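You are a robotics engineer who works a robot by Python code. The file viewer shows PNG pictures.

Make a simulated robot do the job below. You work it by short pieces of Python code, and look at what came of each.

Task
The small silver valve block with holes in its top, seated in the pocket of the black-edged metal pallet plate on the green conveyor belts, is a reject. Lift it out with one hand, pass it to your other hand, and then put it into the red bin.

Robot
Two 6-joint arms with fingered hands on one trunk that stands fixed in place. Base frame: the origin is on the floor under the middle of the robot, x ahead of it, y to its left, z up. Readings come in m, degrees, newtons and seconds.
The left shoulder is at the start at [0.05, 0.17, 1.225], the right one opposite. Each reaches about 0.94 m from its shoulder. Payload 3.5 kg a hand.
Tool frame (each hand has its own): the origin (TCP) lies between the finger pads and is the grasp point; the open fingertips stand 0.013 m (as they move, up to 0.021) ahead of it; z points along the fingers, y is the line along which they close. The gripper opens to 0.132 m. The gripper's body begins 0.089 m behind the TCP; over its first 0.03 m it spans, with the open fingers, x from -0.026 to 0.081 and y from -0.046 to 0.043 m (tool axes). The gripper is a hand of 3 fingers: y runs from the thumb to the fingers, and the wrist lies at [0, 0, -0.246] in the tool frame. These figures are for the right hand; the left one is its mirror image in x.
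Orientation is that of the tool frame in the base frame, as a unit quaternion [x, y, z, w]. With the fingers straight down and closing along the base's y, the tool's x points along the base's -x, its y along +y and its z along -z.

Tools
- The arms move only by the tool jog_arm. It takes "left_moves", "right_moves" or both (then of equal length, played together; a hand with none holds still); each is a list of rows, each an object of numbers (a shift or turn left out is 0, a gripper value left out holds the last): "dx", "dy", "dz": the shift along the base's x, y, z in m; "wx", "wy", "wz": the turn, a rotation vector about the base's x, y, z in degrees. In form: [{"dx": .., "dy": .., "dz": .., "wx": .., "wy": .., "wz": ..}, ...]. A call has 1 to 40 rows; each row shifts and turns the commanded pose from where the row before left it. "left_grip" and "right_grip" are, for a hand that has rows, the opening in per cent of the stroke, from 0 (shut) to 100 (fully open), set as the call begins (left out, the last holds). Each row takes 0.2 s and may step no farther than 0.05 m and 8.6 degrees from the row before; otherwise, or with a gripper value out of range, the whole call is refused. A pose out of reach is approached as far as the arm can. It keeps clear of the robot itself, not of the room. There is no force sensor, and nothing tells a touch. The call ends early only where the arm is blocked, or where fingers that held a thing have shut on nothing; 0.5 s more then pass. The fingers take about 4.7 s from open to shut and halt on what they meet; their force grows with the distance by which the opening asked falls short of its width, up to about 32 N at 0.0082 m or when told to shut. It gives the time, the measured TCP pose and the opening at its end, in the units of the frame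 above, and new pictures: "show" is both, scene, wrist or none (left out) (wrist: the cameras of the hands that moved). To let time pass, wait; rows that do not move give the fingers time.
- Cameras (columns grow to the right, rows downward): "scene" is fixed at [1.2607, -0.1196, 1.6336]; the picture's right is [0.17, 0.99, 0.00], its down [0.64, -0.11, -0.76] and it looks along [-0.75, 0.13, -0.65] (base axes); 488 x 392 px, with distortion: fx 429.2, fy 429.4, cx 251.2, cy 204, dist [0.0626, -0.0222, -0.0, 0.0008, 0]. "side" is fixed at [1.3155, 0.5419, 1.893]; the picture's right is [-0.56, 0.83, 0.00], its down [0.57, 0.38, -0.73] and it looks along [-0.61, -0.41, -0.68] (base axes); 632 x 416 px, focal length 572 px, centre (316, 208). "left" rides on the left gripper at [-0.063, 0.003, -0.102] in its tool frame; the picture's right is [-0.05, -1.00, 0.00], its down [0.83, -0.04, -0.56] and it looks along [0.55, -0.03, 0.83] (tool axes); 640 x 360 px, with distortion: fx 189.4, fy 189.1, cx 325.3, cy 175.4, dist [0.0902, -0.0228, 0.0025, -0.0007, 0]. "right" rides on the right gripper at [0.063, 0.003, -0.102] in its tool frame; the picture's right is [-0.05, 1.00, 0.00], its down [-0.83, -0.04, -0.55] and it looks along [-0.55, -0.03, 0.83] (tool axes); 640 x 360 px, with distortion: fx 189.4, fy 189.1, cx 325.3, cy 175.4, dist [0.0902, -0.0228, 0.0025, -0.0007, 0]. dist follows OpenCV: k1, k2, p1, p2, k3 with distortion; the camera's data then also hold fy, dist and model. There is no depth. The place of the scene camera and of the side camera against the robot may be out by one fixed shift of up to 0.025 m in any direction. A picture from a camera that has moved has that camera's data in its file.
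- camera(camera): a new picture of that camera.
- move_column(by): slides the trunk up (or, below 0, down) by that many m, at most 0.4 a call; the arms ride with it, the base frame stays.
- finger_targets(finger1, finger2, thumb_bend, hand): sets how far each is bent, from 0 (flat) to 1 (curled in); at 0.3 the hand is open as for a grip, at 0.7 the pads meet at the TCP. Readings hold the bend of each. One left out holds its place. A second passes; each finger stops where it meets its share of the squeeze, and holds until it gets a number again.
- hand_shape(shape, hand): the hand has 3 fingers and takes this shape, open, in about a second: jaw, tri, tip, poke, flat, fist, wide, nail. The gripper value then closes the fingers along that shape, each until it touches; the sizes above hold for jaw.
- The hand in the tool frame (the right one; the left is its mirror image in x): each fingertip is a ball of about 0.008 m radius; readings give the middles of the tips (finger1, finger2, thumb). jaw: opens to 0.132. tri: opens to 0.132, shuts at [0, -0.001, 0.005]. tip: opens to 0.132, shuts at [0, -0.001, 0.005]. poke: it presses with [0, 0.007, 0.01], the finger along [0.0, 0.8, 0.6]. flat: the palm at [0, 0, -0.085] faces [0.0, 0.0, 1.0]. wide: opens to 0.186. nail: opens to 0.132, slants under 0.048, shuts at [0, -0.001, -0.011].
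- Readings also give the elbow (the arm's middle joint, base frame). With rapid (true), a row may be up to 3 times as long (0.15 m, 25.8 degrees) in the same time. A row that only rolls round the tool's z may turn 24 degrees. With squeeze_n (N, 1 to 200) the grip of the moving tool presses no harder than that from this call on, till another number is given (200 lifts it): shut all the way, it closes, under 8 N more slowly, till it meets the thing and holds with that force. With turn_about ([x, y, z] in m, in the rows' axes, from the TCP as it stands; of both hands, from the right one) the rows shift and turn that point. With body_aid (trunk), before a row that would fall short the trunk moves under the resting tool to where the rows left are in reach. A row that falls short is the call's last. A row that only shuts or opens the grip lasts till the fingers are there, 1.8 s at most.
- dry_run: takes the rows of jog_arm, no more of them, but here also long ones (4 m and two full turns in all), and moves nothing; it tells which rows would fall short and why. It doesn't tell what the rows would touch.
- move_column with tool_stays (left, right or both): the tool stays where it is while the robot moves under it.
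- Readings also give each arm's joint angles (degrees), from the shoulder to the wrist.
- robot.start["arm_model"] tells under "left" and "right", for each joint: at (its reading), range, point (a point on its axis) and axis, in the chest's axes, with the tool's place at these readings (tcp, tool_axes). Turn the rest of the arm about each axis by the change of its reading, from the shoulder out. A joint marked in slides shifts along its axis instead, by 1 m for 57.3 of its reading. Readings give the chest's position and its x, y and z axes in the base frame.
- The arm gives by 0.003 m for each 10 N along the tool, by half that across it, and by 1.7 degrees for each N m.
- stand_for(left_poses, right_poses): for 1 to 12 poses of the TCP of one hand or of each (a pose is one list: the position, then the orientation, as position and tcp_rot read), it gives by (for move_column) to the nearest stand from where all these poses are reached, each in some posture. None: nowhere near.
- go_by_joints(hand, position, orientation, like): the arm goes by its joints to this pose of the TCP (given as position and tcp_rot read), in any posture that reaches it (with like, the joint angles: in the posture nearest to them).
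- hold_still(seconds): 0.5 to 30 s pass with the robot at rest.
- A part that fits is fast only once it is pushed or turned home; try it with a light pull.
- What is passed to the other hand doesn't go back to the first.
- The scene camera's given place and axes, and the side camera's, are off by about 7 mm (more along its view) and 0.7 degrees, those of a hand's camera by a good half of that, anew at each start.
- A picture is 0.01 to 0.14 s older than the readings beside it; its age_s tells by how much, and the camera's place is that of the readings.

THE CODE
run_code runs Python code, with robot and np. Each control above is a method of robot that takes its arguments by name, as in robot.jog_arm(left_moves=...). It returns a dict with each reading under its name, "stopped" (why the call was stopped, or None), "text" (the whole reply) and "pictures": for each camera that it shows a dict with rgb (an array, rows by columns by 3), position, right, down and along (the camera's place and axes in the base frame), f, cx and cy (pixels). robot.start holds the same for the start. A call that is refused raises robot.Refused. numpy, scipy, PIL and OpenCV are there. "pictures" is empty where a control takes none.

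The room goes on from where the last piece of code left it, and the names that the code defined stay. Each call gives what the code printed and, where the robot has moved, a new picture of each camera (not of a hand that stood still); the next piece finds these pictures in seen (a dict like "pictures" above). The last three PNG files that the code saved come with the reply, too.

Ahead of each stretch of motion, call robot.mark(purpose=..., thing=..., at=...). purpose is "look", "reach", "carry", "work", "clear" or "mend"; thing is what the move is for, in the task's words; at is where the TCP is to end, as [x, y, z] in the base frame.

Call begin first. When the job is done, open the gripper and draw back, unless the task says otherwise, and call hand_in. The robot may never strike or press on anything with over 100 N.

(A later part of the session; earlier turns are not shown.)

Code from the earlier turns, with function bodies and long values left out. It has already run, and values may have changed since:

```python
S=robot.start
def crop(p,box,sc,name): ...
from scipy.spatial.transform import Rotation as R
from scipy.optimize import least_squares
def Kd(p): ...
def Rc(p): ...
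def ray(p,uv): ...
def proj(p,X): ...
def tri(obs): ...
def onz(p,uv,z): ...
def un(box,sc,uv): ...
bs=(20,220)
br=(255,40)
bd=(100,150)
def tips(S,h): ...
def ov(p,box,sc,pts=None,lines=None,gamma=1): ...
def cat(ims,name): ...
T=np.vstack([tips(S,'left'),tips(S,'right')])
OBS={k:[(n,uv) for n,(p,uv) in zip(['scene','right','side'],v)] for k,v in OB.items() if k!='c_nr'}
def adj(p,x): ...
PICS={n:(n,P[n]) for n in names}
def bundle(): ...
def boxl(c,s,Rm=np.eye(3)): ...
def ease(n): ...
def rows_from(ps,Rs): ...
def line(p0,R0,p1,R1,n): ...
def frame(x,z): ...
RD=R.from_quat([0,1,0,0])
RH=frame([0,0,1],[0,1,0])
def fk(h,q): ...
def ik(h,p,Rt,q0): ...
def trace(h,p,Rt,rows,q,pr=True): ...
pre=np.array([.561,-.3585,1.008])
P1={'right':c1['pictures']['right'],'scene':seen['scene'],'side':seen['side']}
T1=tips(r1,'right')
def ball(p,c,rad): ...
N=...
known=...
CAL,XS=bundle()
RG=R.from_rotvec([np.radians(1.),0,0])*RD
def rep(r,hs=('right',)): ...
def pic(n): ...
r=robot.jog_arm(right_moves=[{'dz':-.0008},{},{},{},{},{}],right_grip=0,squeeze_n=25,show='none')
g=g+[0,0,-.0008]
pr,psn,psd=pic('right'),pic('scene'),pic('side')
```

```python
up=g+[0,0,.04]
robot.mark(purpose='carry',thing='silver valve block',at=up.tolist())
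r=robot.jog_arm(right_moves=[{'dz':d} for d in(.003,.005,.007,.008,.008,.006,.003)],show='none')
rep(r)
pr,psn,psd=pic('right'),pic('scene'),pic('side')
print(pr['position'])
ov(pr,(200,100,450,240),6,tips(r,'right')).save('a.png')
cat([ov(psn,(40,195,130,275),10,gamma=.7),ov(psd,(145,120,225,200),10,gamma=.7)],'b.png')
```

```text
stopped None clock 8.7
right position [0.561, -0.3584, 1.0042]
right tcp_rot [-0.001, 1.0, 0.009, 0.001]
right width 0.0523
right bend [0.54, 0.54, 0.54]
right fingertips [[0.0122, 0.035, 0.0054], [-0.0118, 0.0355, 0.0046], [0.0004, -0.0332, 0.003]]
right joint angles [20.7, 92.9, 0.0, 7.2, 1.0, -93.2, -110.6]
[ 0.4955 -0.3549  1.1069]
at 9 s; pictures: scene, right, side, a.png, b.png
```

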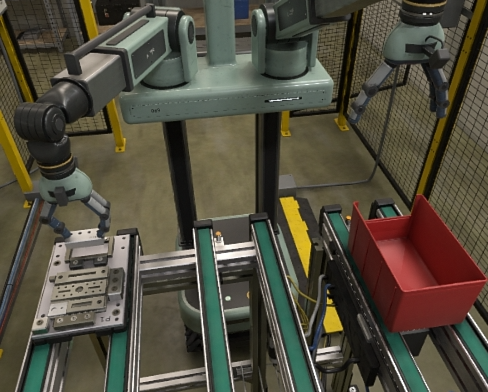

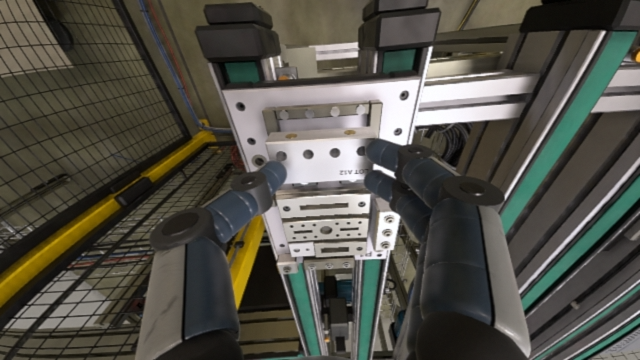

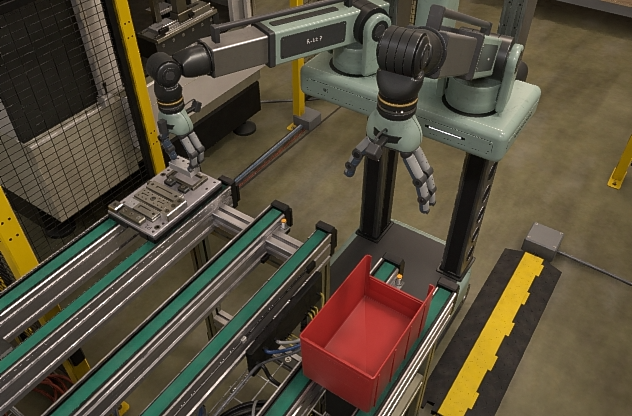

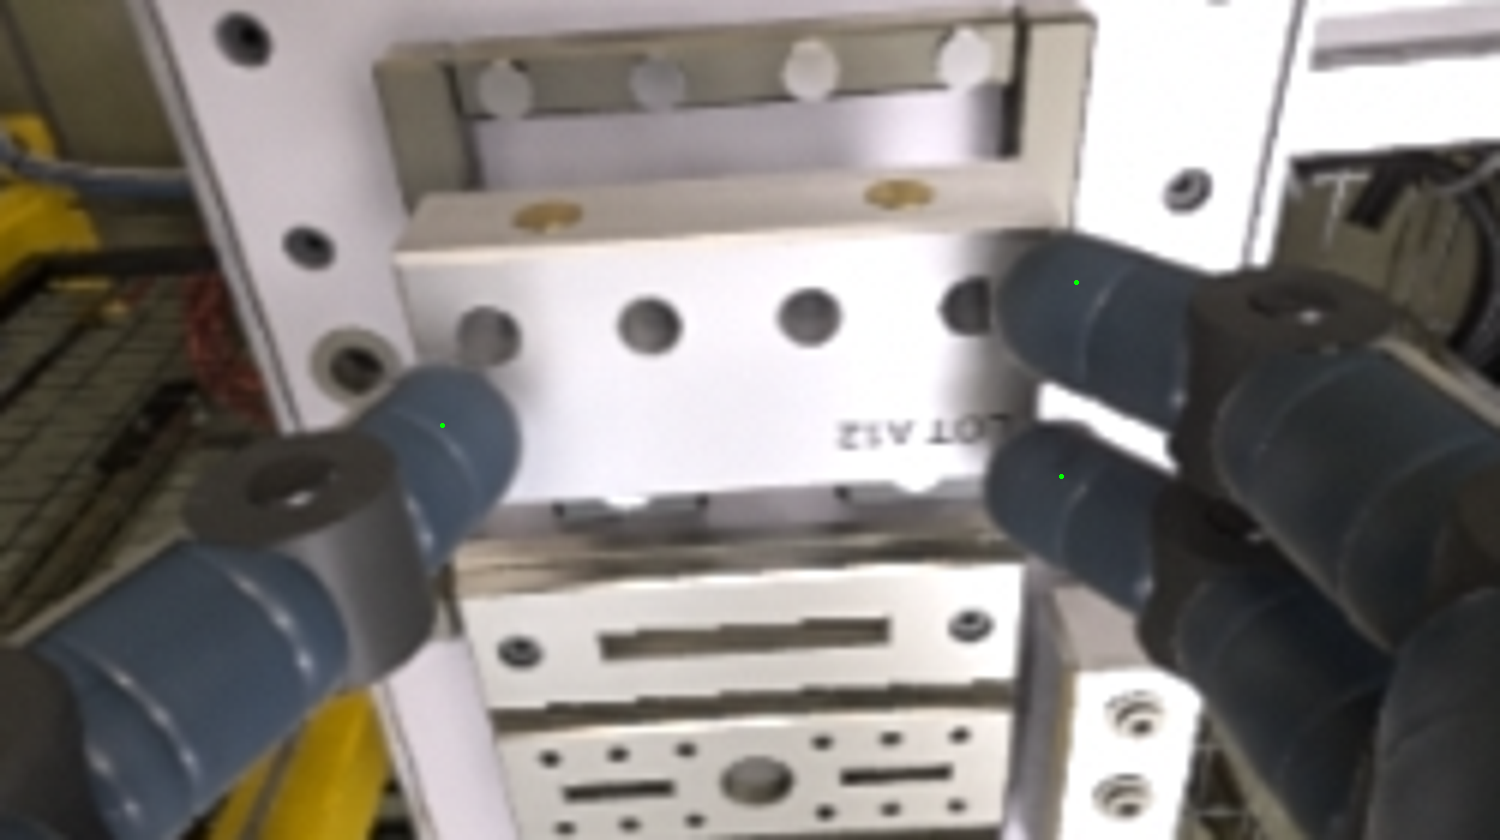

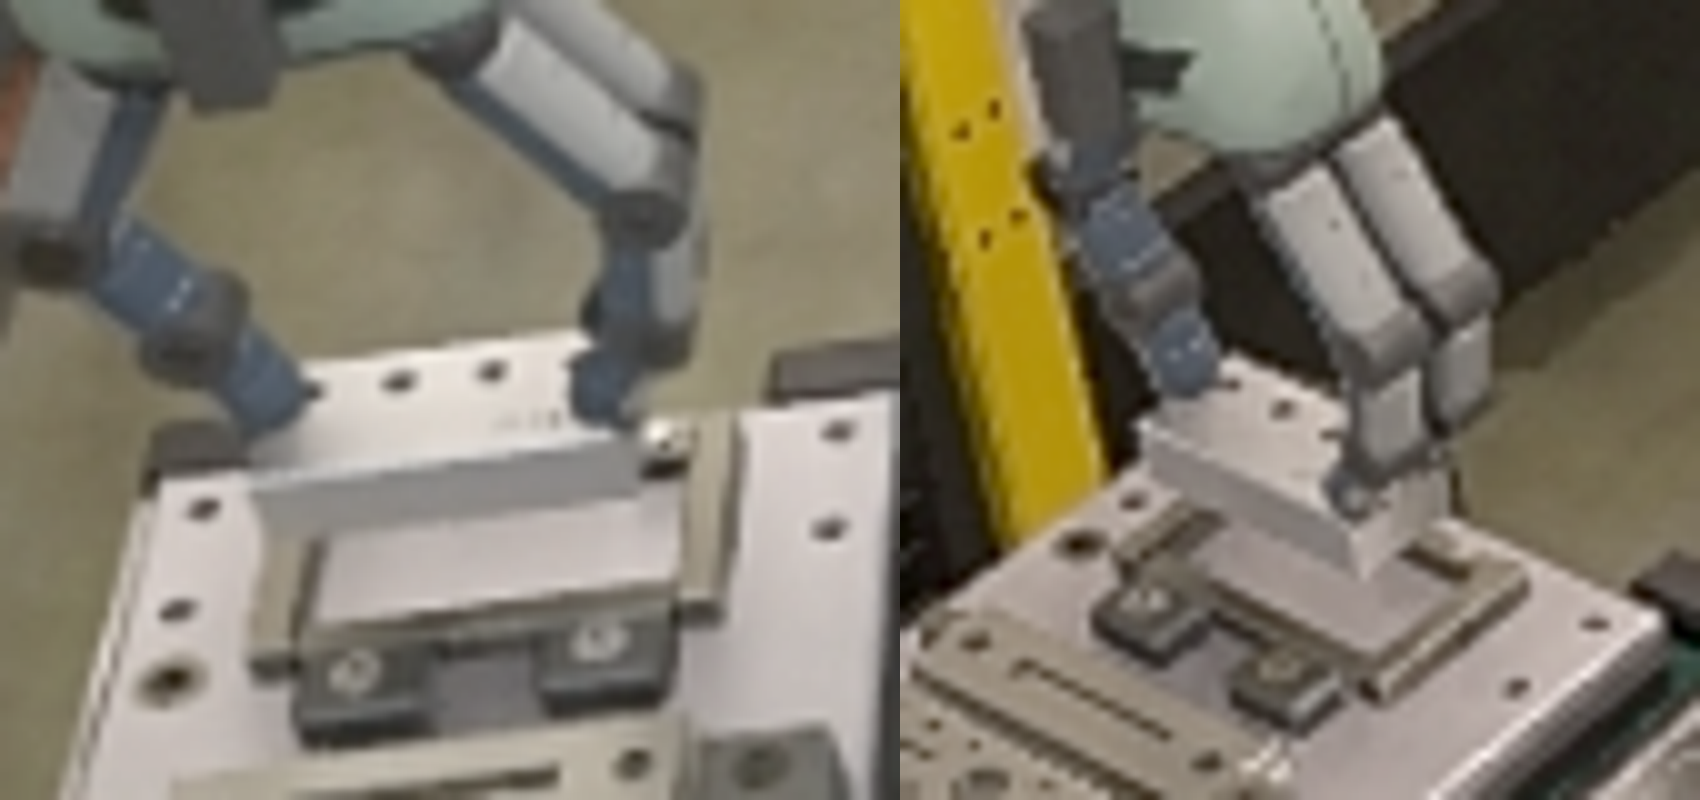

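```python
CAL,XS=bundle()
for k in('h1','h4','c_nr','c_nl','c_fl','c_fr','p1','p4','f_fl','f_fr','f_nl','s1'):print(k,XS[k])
BM={'h1':(-.007,-.027,0),'h2':(-.007,-.009,0),'h3':(-.007,.009,0),'h4':(-.007,.027,0),'c_nr':(-.017,-.036,0),'c_nl':(-.017,.036,0),'c_fl':(.017,.036,0),'c_fr':(.017,-.036,0)}
pr3=adj(seen['right'],CAL['right']);ps3=adj(seen['scene'],CAL['scene']);pd3=adj(seen['side'],CAL['side'])
obs=[(pr3,BM[k],un((200,100),6,uv),1) for k,uv in {'h1':(488,336),'h2':(650,326),'h3':(810,317),'h4':(972,307),'c_nr':(395,258)}.items()]
obs+=[(ps3,BM[k],un((40,195),10,uv),1) for k,uv in {'h2':(400,381),'h3':(491,370),'c_fr':(250,488)}.items()]
obs+=[(pd3,BM[k],un((145,120),10,(uv[0]-900,uv[1])),1) for k,uv in {'h2':(1283,409),'c_fr':(1140,425)}.items()]
def fitpose(obs,p0,R0):
    def f(x):
        Rb=R.from_rotvec(x[3:])*R0
        return np.concatenate([w*(proj(p,x[:3]+Rb.apply(m))[0]-uv) for p,m,uv,w in obs])
    s=least_squares(f,np.r_[p0,0,0,0],x_scale=.01);print('pose',s.x[:3],np.degrees(s.x[3:]),'res',s.fun.round(1));return s.x[:3],R.from_rotvec(s.x[3:])*R0
pb,Rb=fitpose(obs,[.56,-.358,.99],R.identity())
for H in(.014,.016,.018,.02):print(H,(proj(pr3,pb+Rb.apply([-.017,-.036,-H]))[0]+.5-[200,100])*6, 'seen (426,196)')
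BL=boxl(pb+Rb.apply([0,0,-.008]),[.034,.072,.016],Rb.as_matrix())
ov(pr3,(200,100,450,240),6,tips(r,'right'),BL).save('a.png')
cat([ov(ps3,(40,195,130,275),10,tips(r,'right'),BL),ov(pd3,(145,120,225,200),10,tips(r,'right'),BL)],'b.png')
```

```text
cost 119.81010459959971 337
scene [-0.004   0.0083  0.0254] [-0.0506  0.2688 -0.3993]
side [0.0054 0.0059 0.0187] [-0.2908  0.0184 -0.0261]
right [ 0.0012 -0.0026 -0.0024] [ 0.4335  0.2594 -0.3071]
left [0.002  0.0012 0.0032] [ 0.3052 -0.1635  0.0038]
[-0.0098 -0.0014 -0.017 ]
h1 [ 0.5532 -0.3844  0.9626]
h4 [ 0.5533 -0.3306  0.9626]
c_nr [ 0.5429 -0.3927  0.964 ]
c_nl [ 0.5434 -0.322   0.9615]
c_fl [ 0.5773 -0.3217  0.9607]
c_fr [ 0.5776 -0.3929  0.9615]
p1 [ 0.5321 -0.4234  0.9447]
p4 [ 0.5317 -0.2921  0.9444]
f_fl [ 0.5864 -0.3107  0.9534]
f_fr [ 0.5874 -0.4039  0.9538]
f_nl [ 0.5334 -0.3114  0.9546]
s1 [ 0.5994 -0.3794  0.9576]
pose [ 0.5607 -0.3595  0.9938] [ 3.2505 -1.7252  1.5871] res [ 0.8 -0.1  0.   0.   0.  -0.   0.4 -0.1 -0.6 -0.1 -0.3  0.3 -0.3 -0.2 -0.7  0.1 -0.3  0.1 -0.6  0.2]
0.014 [428.0414 211.4581] seen (426,196)
0.016 [432.7158 205.4836] seen (426,196)
0.018 [437.2753 199.6515] seen (426,196)
0.02 [441.7241 193.9567] seen (426,196)
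at 9 s; pictures: a.png, b.png
```

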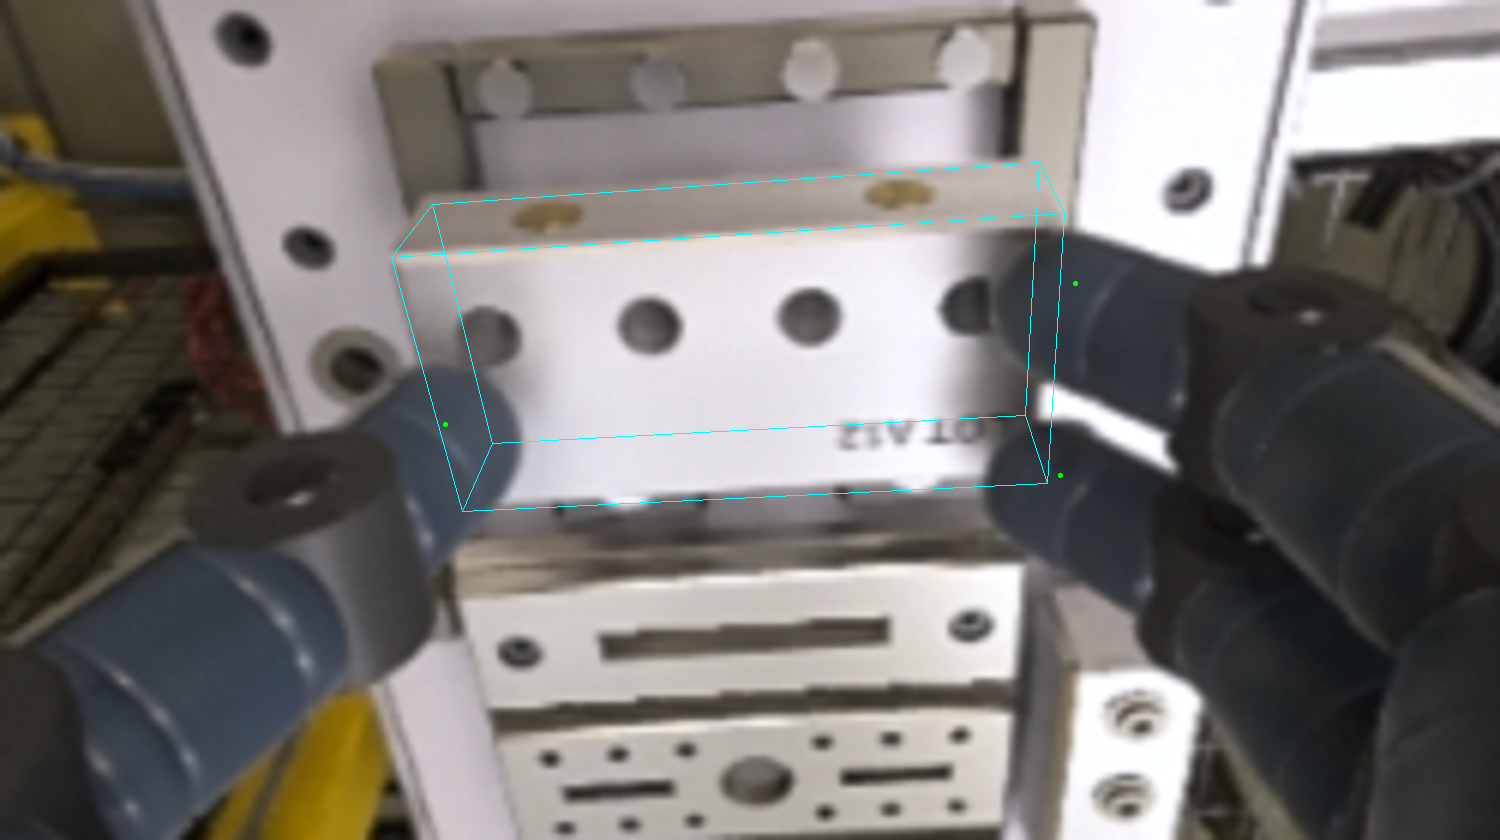

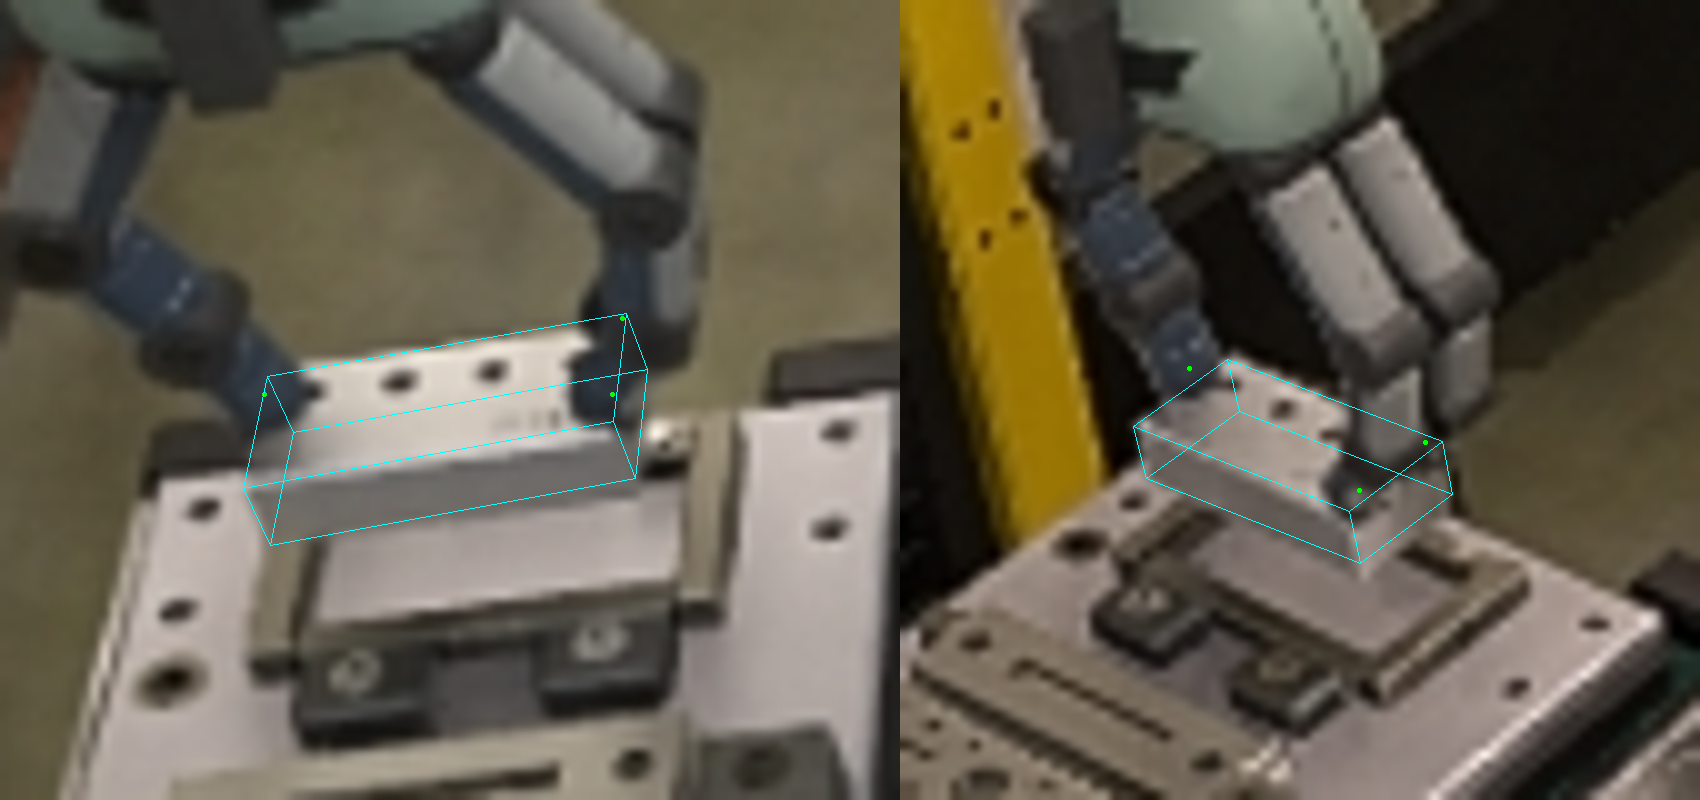

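```python
for k in OBS: OBS[k]=[o for o in OBS[k] if o[0]!='right2']
del PICS['right2']
RG2=R.from_rotvec([0,0,np.radians(-20)])*RG
sd=np.array([.5588,-.3584,.983])
robot.mark(purpose='mend',thing='silver valve block',at=[.5588,-.3584,.9675])
n=8;s=ease(n);sr=np.r_[ease(6),1,1]
rows=rows_from([up+(sd-up)*a for a in s],[R.from_rotvec([0,0,np.radians(-20*a)])*RG for a in sr])
r=robot.jog_arm(right_moves=rows,show='none');rep(r)
r=robot.jog_arm(right_moves=[{}],right_grip=63,show='none');rep(r)
CAL,XS=bundle()
pr,psn,psd=pic('right'),pic('scene'),pic('side')
ov(pr,(200,100,450,240),6,tips(r,'right')).save('a.png')
cat([ov(psn,(40,200,130,280),10,gamma=.7),ov(psd,(145,125,225,205),10,gamma=.7)],'b.png')
```

```text
stopped None clock 10.4
right position [0.5584, -0.3589, 0.9857]
right tcp_rot [0.173, 0.985, 0.008, 0.001]
right width 0.0523
right bend [0.54, 0.54, 0.54]
right fingertips [[0.0122, 0.035, 0.0054], [-0.0118, 0.0355, 0.0046], [0.0004, -0.0332, 0.003]]
right joint angles [20.8, 90.8, 0.0, 7.0, 1.0, -90.8, -90.8]
stopped None clock 11.7
right position [0.5572, -0.3585, 0.9829]
right tcp_rot [0.173, 0.985, 0.01, 0.001]
right width 0.0841
right bend [0.45, 0.44, 0.44]
right fingertips [[0.0118, 0.0498, 0.005], [-0.0119, 0.0505, 0.0052], [0.0003, -0.0522, 0.0035]]
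right joint angles [20.8, 90.6, 0.0, 7.0, 1.1, -90.6, -90.9]
cost 34.87538997247283 309
scene [-0.0048  0.0059  0.0249] [ 0.1354  0.2077 -0.3831]
side [0.0048 0.0038 0.018 ] [-0.1748 -0.0162 -0.0666]
right [ 0.0018 -0.0021 -0.0016] [ 0.1798  0.4502 -0.3047]
left [0.0018 0.0011 0.003 ] [ 0.2744 -0.1431  0.0066]
[-0.0105 -0.0022 -0.0149]
at 12 s; pictures: scene, right, side, a.png, b.png
```

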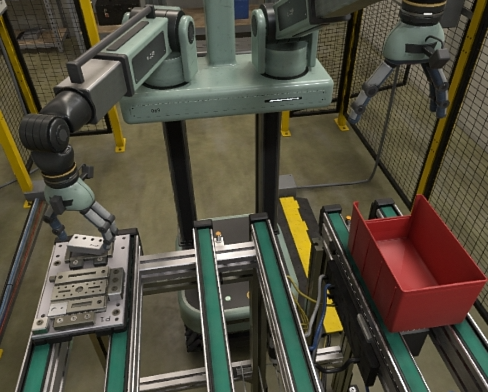

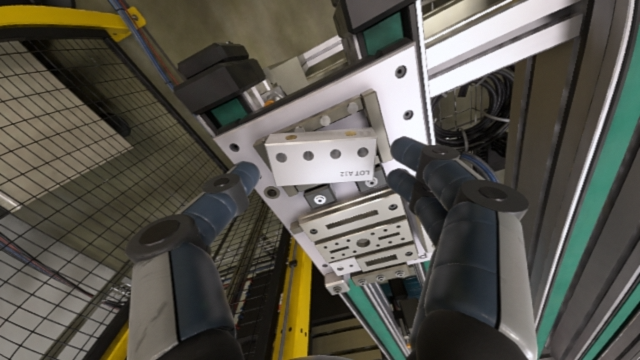

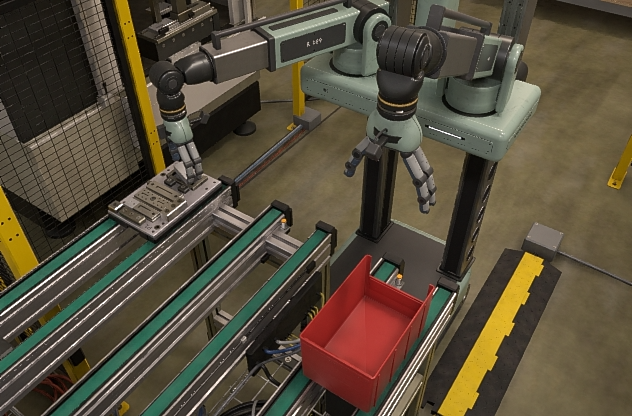

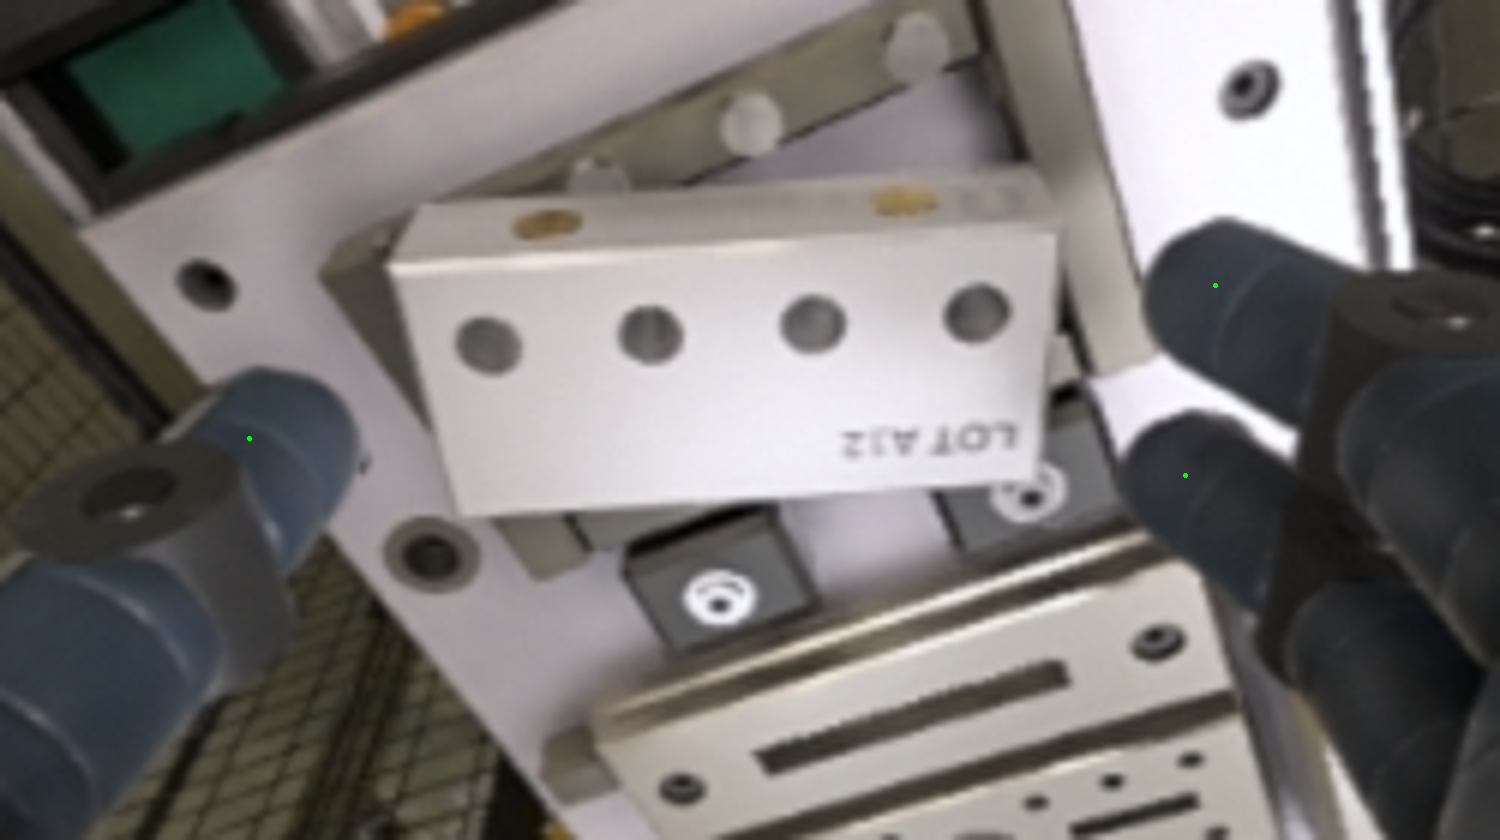

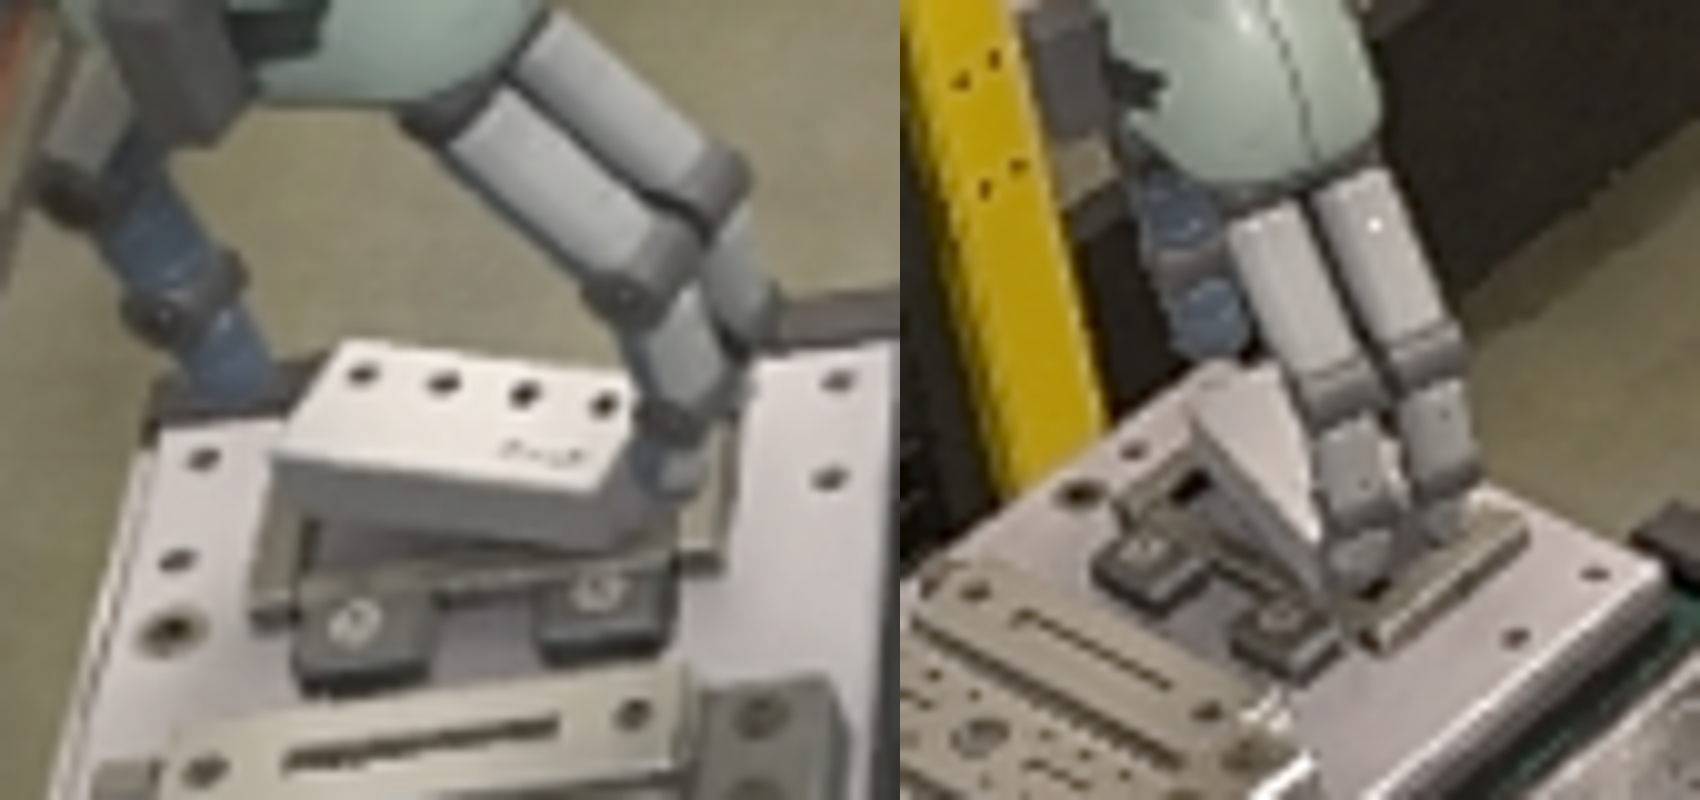

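```python
obs=[(pr,BM[k],un((200,100),6,uv),1) for k,uv in {'h1':(489,346),'h2':(651,335),'h3':(813,324),'h4':(976,313),'c_nr':(387,268),'c_nl':(1058,224),'c_fl':(1033,481),'c_fr':(461,514)}.items()]
obs+=[(psn,BM[k],un((40,200),10,uv),1) for k,uv in {'h1':(363,374),'h2':(444,383),'h3':(524,394),'h4':(603,404),'c_fr':(270,450),'c_fl':(590,488),'c_nr':(340,340)}.items()]
pb,Rb=fitpose(obs,[.56,-.358,.973],R.identity())
print(RG2.inv().apply(pb-np.array(r['right_position'])), RG2.inv().apply(pb-sd))
raw=robot.camera(camera='right')['pictures']['right'];print(raw['position']-RG2.apply([.063,.003,-.102]))
pb2,Rb2=fitpose(obs[:8],[.56,-.358,.973],R.identity())
```

```text
pose [ 0.5581 -0.3585  0.9707] [  1.0926   1.8645 -19.3621] res [-0.2 -0.2 -0.5  0.  -0.7  0.1 -0.7  0.2 -0.6  0.1  0.9  0.   0.8  0.1 -0.9  0.4  0.5  0.5  0.5  0.4  0.6  0.2  0.8  0.1  0.3  0.8  1.3  0.7  1.1
  0. ]
[-0.0008  0.0001  0.0122] [ 0.0006 -0.0006  0.0123]
[ 0.5583 -0.3573  0.9821]
pose [ 0.5586 -0.3585  0.9696] [  0.5368   2.0004 -19.6028] res [ 0.4 -0.2 -0.  -0.1 -0.5  0.1 -0.8  0.1  0.2  0.2  0.6  0.1  0.4 -0.3 -0.5  0.1]
at 12 s; pictures: none, as the robot has not moved
```

```python
g2=sd+[0,0,-.015]
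r=robot.jog_arm(right_moves=line(sd,RG2,g2,RG2,3),show='none');rep(r)
r=robot.jog_arm(right_moves=[{}],right_grip=0,squeeze_n=25,show='none');rep(r)
pr,psn,psd=pic('right'),pic('scene'),pic('side')
ov(pr,(200,100,450,240),6,tips(r,'right')).save('a.png')
cat([ov(psn,(40,200,130,280),10,gamma=.7),ov(psd,(145,125,225,205),10,gamma=.7)],'b.png')
```

```text
stopped None clock 12.8
right position [0.558, -0.3588, 0.9685]
right tcp_rot [0.173, 0.985, 0.01, 0.001]
right width 0.0843
right bend [0.45, 0.44, 0.44]
right fingertips [[0.0118, 0.0498, 0.005], [-0.0119, 0.0505, 0.0052], [0.0004, -0.0513, 0.0045]]
right joint angles [20.8, 89.1, 0.0, 7.0, 1.1, -89.1, -91.0]
stopped None clock 14.3
right position [0.5579, -0.3588, 0.9683]
right tcp_rot [0.173, 0.985, 0.01, 0.001]
right width 0.0657
right bend [0.51, 0.51, 0.49]
right fingertips [[0.0114, 0.0394, 0.0055], [-0.0122, 0.0401, 0.0042], [-0.0003, -0.0428, 0.0042]]
right joint angles [20.8, 89.1, 0.0, 7.0, 1.1, -89.1, -91.0]
at 14 s; pictures: scene, right, side, a.png, b.png
```

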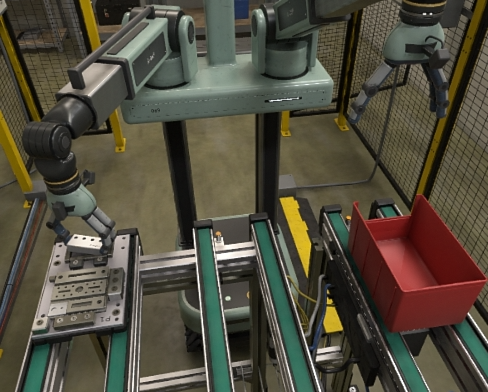

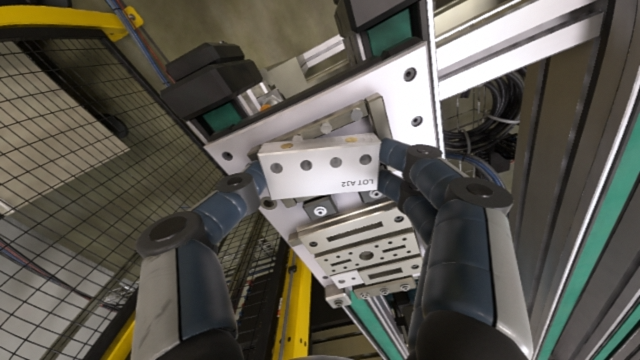

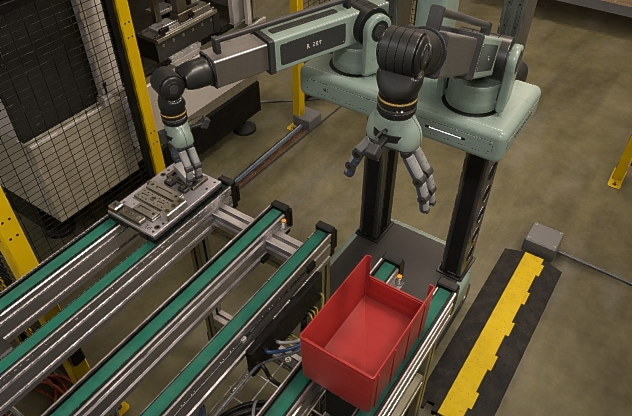

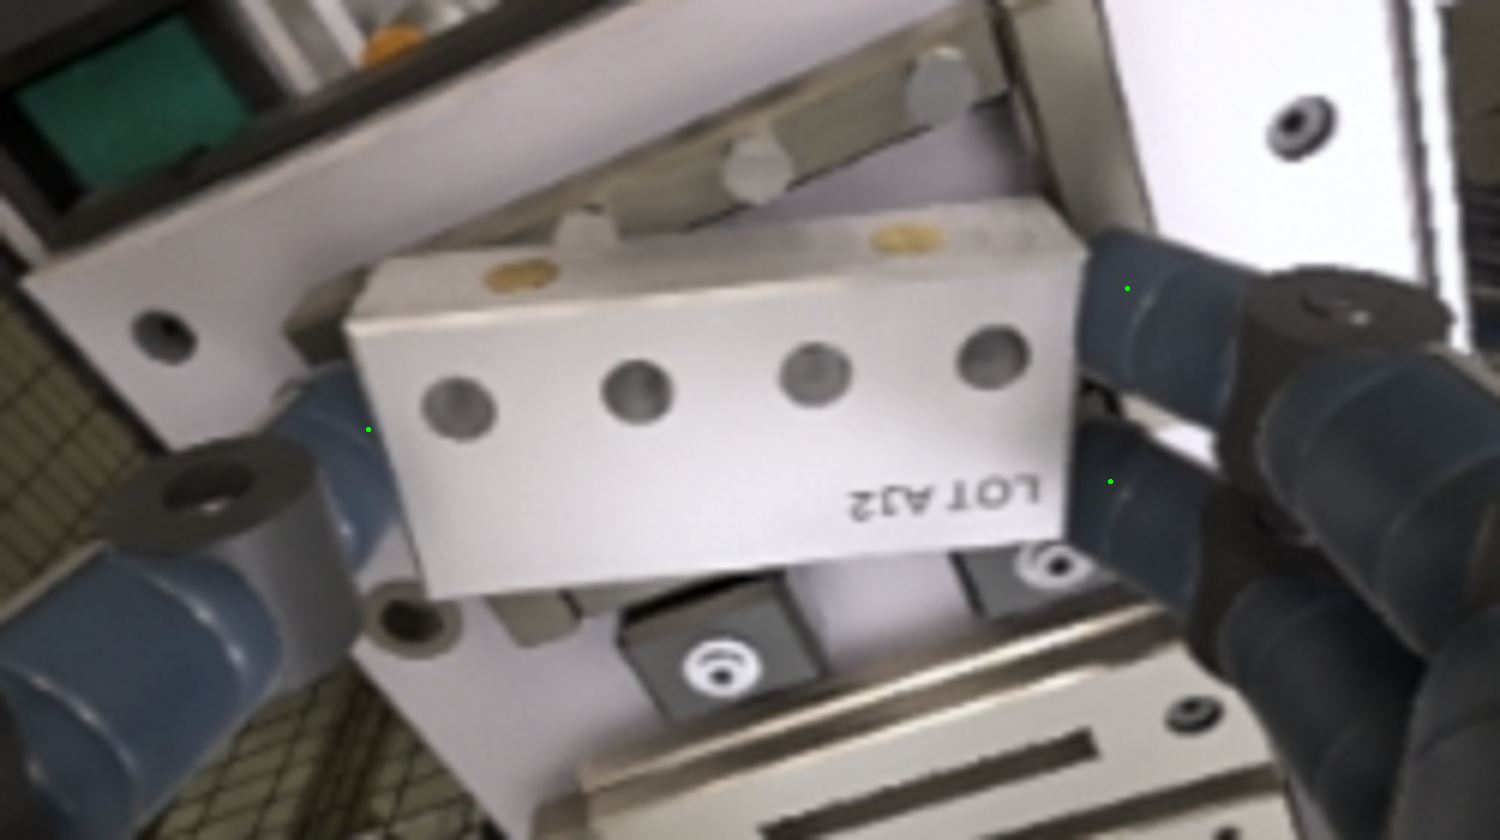

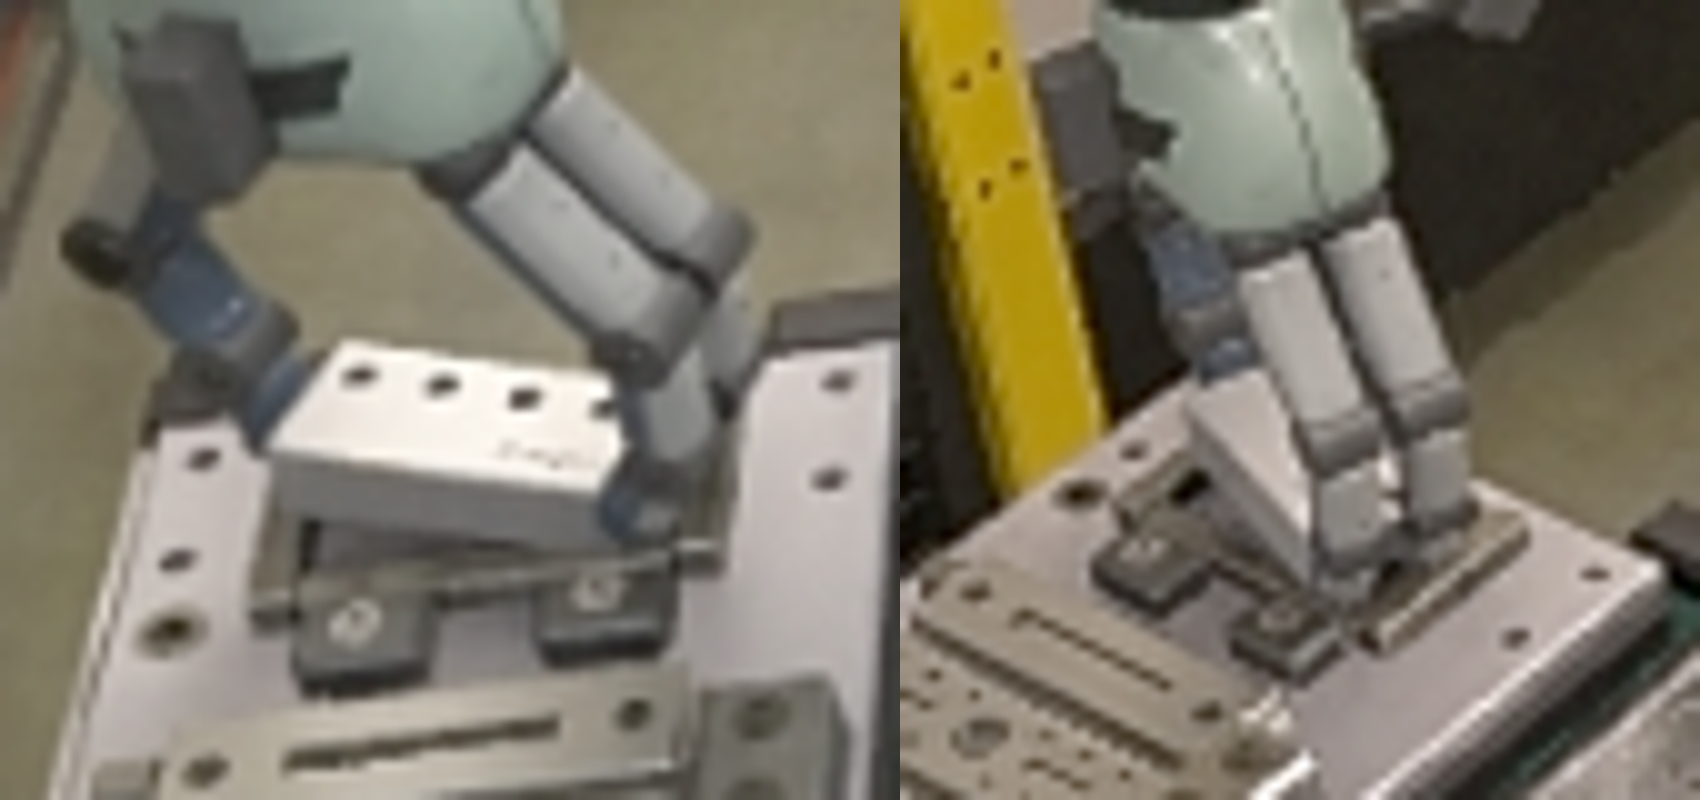

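```python
HR=np.array([.56,-.02,1.16]);HL0=np.array([.56,.045,1.16])
robot.mark(purpose='carry',thing='silver valve block',at=HR.tolist())
up2=g2+[0,0,.04]
r=robot.jog_arm(right_moves=line(g2,RG2,up2,RG2,5),show='none');rep(r)
pr,psn,psd=pic('right'),pic('scene'),pic('side')
ov(pr,(200,100,450,240),6,tips(r,'right')).save('a.png')
cat([ov(psn,(40,190,130,270),10,gamma=.7),ov(psd,(145,115,225,195),10,gamma=.7)],'b.png')
n=18;s=ease(n);t=np.linspace(0,1,n+1)
rx=lambda a:R.from_rotvec([np.radians(a),0,0]);rz=lambda a:R.from_rotvec([0,0,np.radians(a)])
def bez(P,s):
    P=[np.array(p,float) for p in P]
    while len(P)>1:P=[(1-s)*a+s*b for a,b in zip(P[:-1],P[1:])]
    return P[0]
Rr=[rx(90*a)*rz(-20-70*a)*rx(1-a)*RD for a in s];print((Rr[-1]*RH.inv()).magnitude(),(Rr[0]*RG2.inv()).magnitude())
rowsR=rows_from([bez([up2,up2+[0,.07,.11],HR],a) for a in s],Rr)
L0=np.array(S['left_position'])
rowsL=rows_from([bez([L0,(L0+HL0)/2+[0,0,-.035],HL0],a) for a in s],[rx(-90*a)*RD for a in s])
trace('right',up2,RG2,rowsR,r['right_joint angles']);print();trace('left',L0,RD,rowsL,r['left_joint angles'])
print(max(np.linalg.norm([x['wx'],x['wy'],x['wz']]) for x in rowsR))
print(robot.dry_run(right_moves=rowsR+[{}],left_moves=rowsL+[{'dy':-.055}])['text'])
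```

```text
stopped None clock 15.7
right position [0.5576, -0.3583, 1.0082]
right tcp_rot [0.173, 0.985, 0.01, 0.001]
right width 0.0652
right bend [0.51, 0.51, 0.49]
right fingertips [[0.0114, 0.0394, 0.0055], [-0.0122, 0.0401, 0.0042], [-0.0003, -0.0428, 0.0042]]
right joint angles [20.8, 93.3, 0.0, 7.0, 1.1, -93.3, -90.8]
3.1401849173675503e-16 5.551115123125783e-17
[ 0.559 -0.357  1.01 ] [ 0.557 -0.365  1.256] [ 20.9  93.4   0.    7.1   1.8 -93.7 -90.2]
[ 0.559 -0.353  1.015] [ 0.557 -0.37   1.261] [ 21.5  93.9   0.    7.2   3.9 -95.  -88.8]
[ 0.559 -0.347  1.024] [ 0.557 -0.379  1.268] [ 22.3  94.6   0.    7.4   7.2 -97.1 -86.4]
[ 0.559 -0.338  1.035] [ 0.557 -0.389  1.275] [ 23.3  95.3   0.    7.7  11.5 -99.6 -82.9]
[ 0.559 -0.325  1.047] [ 0.557 -0.4    1.281] [  24.3   95.9    0.     8.    16.6 -102.5  -78.4]
[ 0.559 -0.309  1.06 ] [ 0.557 -0.408  1.285] [  25.1   96.3    0.     8.2   22.6 -105.3  -72.6]
[ 0.559 -0.289  1.074] [ 0.557 -0.415  1.286] [  25.7   96.3    0.     8.4   29.2 -107.9  -65.8]
[ 0.559 -0.266  1.088] [ 0.557 -0.417  1.282] [  25.9   95.9    0.     8.4   36.3 -110.   -58.1]
[ 0.559 -0.239  1.101] [ 0.557 -0.414  1.274] [  25.6   95.1    0.     8.3   43.7 -111.2  -49.9]
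[ 0.559 -0.209  1.113] [ 0.558 -0.405  1.262] [  24.8   93.9    0.     8.    51.2 -111.6  -41.6]
[ 0.559 -0.178  1.124] [ 0.558 -0.391  1.248] [  23.5   92.4    0.     7.7   58.6 -111.1  -33.6]
[ 0.559 -0.146  1.134] [ 0.558 -0.372  1.231] [  21.6   90.7    0.     7.3   65.5 -109.8  -26.3]
[ 0.56  -0.114  1.142] [ 0.559 -0.35   1.213] [  19.4   88.9    0.     6.8   71.8 -108.   -20.2]
[ 0.56  -0.085  1.148] [ 0.559 -0.326  1.197] [  17.    87.     0.     6.5   77.3 -105.9  -15.2]
[ 0.56  -0.059  1.153] [ 0.56  -0.303  1.182] [  14.6   85.4    0.     6.2   82.  -103.8  -11.6]
[ 0.56  -0.038  1.157] [ 0.56  -0.284  1.17 ] [  12.5   84.1    0.     6.    85.6 -102.1   -9.1]
[ 0.56  -0.025  1.159] [ 0.56  -0.271  1.163] [  11.1   83.2    0.     5.9   87.9 -100.9   -7.6]
[ 0.56 -0.02  1.16] [ 0.56  -0.266  1.16 ] [  10.6   82.9    0.     5.9   88.7 -100.5   -7.2]

[0.629 0.23  1.248] [0.629 0.233 1.494] [   6.3  114.9    0.    12.7    0.9 -115.    84.1]
[0.627 0.225 1.244] [0.627 0.238 1.49 ] [   6.8  114.6    0.    12.5    3.4 -115.    84.6]
[0.624 0.218 1.238] [0.624 0.246 1.483] [   7.6  114.1    0.    12.3    7.3 -114.8   85.4]
[0.62  0.208 1.231] [0.62  0.256 1.472] [   8.7  113.3    0.    11.9   12.3 -114.5   86.3]
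[0.616 0.196 1.222] [0.616 0.268 1.457] [   9.9  112.1    0.    11.5   18.3 -114.    87.3]
[0.611 0.183 1.213] [0.611 0.28  1.439] [  11.2  110.6    0.    11.    25.  -113.3   88.3]
[0.606 0.169 1.204] [0.606 0.293 1.416] [  12.5  108.7    0.    10.4   32.1 -112.4   89. ]
[0.6   0.154 1.195] [0.6   0.303 1.39 ] [  13.7  106.4    0.     9.8   39.4 -111.3   89.5]
[0.595 0.138 1.187] [0.595 0.312 1.361] [  14.7  103.7    0.     9.1   46.7 -110.    89.6]
[0.589 0.123 1.18 ] [0.589 0.318 1.33 ] [  15.4  100.8    0.     8.5   53.8 -108.7   89.3]
[0.583 0.108 1.175] [0.583 0.32  1.298] [  15.8   97.7    0.     8.    60.6 -107.5   88.8]
[0.578 0.093 1.17 ] [0.578 0.319 1.267] [  15.9   94.5    0.     7.5   67.  -106.4   87.9]
[0.573 0.08  1.166] [0.573 0.315 1.238] [  15.6   91.5    0.     7.1   72.8 -105.4   86.8]
[0.569 0.069 1.164] [0.569 0.31  1.212] [  15.2   88.7    0.     6.7   77.9 -104.6   85.7]
[0.565 0.059 1.162] [0.565 0.303 1.19 ] [  14.6   86.4    0.     6.5   82.2 -104.    84.6]
[0.562 0.051 1.161] [0.562 0.297 1.174] [  14.    84.6    0.     6.3   85.5 -103.7   83.7]
[0.561 0.047 1.16 ] [0.561 0.293 1.164] [  13.6   83.4    0.     6.2   87.6 -103.4   83.1]
[0.56  0.045 1.16 ] [0.56  0.291 1.16 ] [  13.5   83.     0.     6.2   88.3 -103.4   82.9]
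9.425303731021728
every row is in reach
left fingertips at the last pose, as now bent (base frame): [[0.571, -0.015, 1.087], [0.547, -0.015, 1.087], [0.559, -0.014, 1.236]]
right fingertips at the last pose, as now bent (base frame): [[0.599, -0.015, 1.172], [0.599, -0.015, 1.148], [0.516, -0.016, 1.16]]
at 16 s; pictures: scene, right, side, a.png, b.png
```

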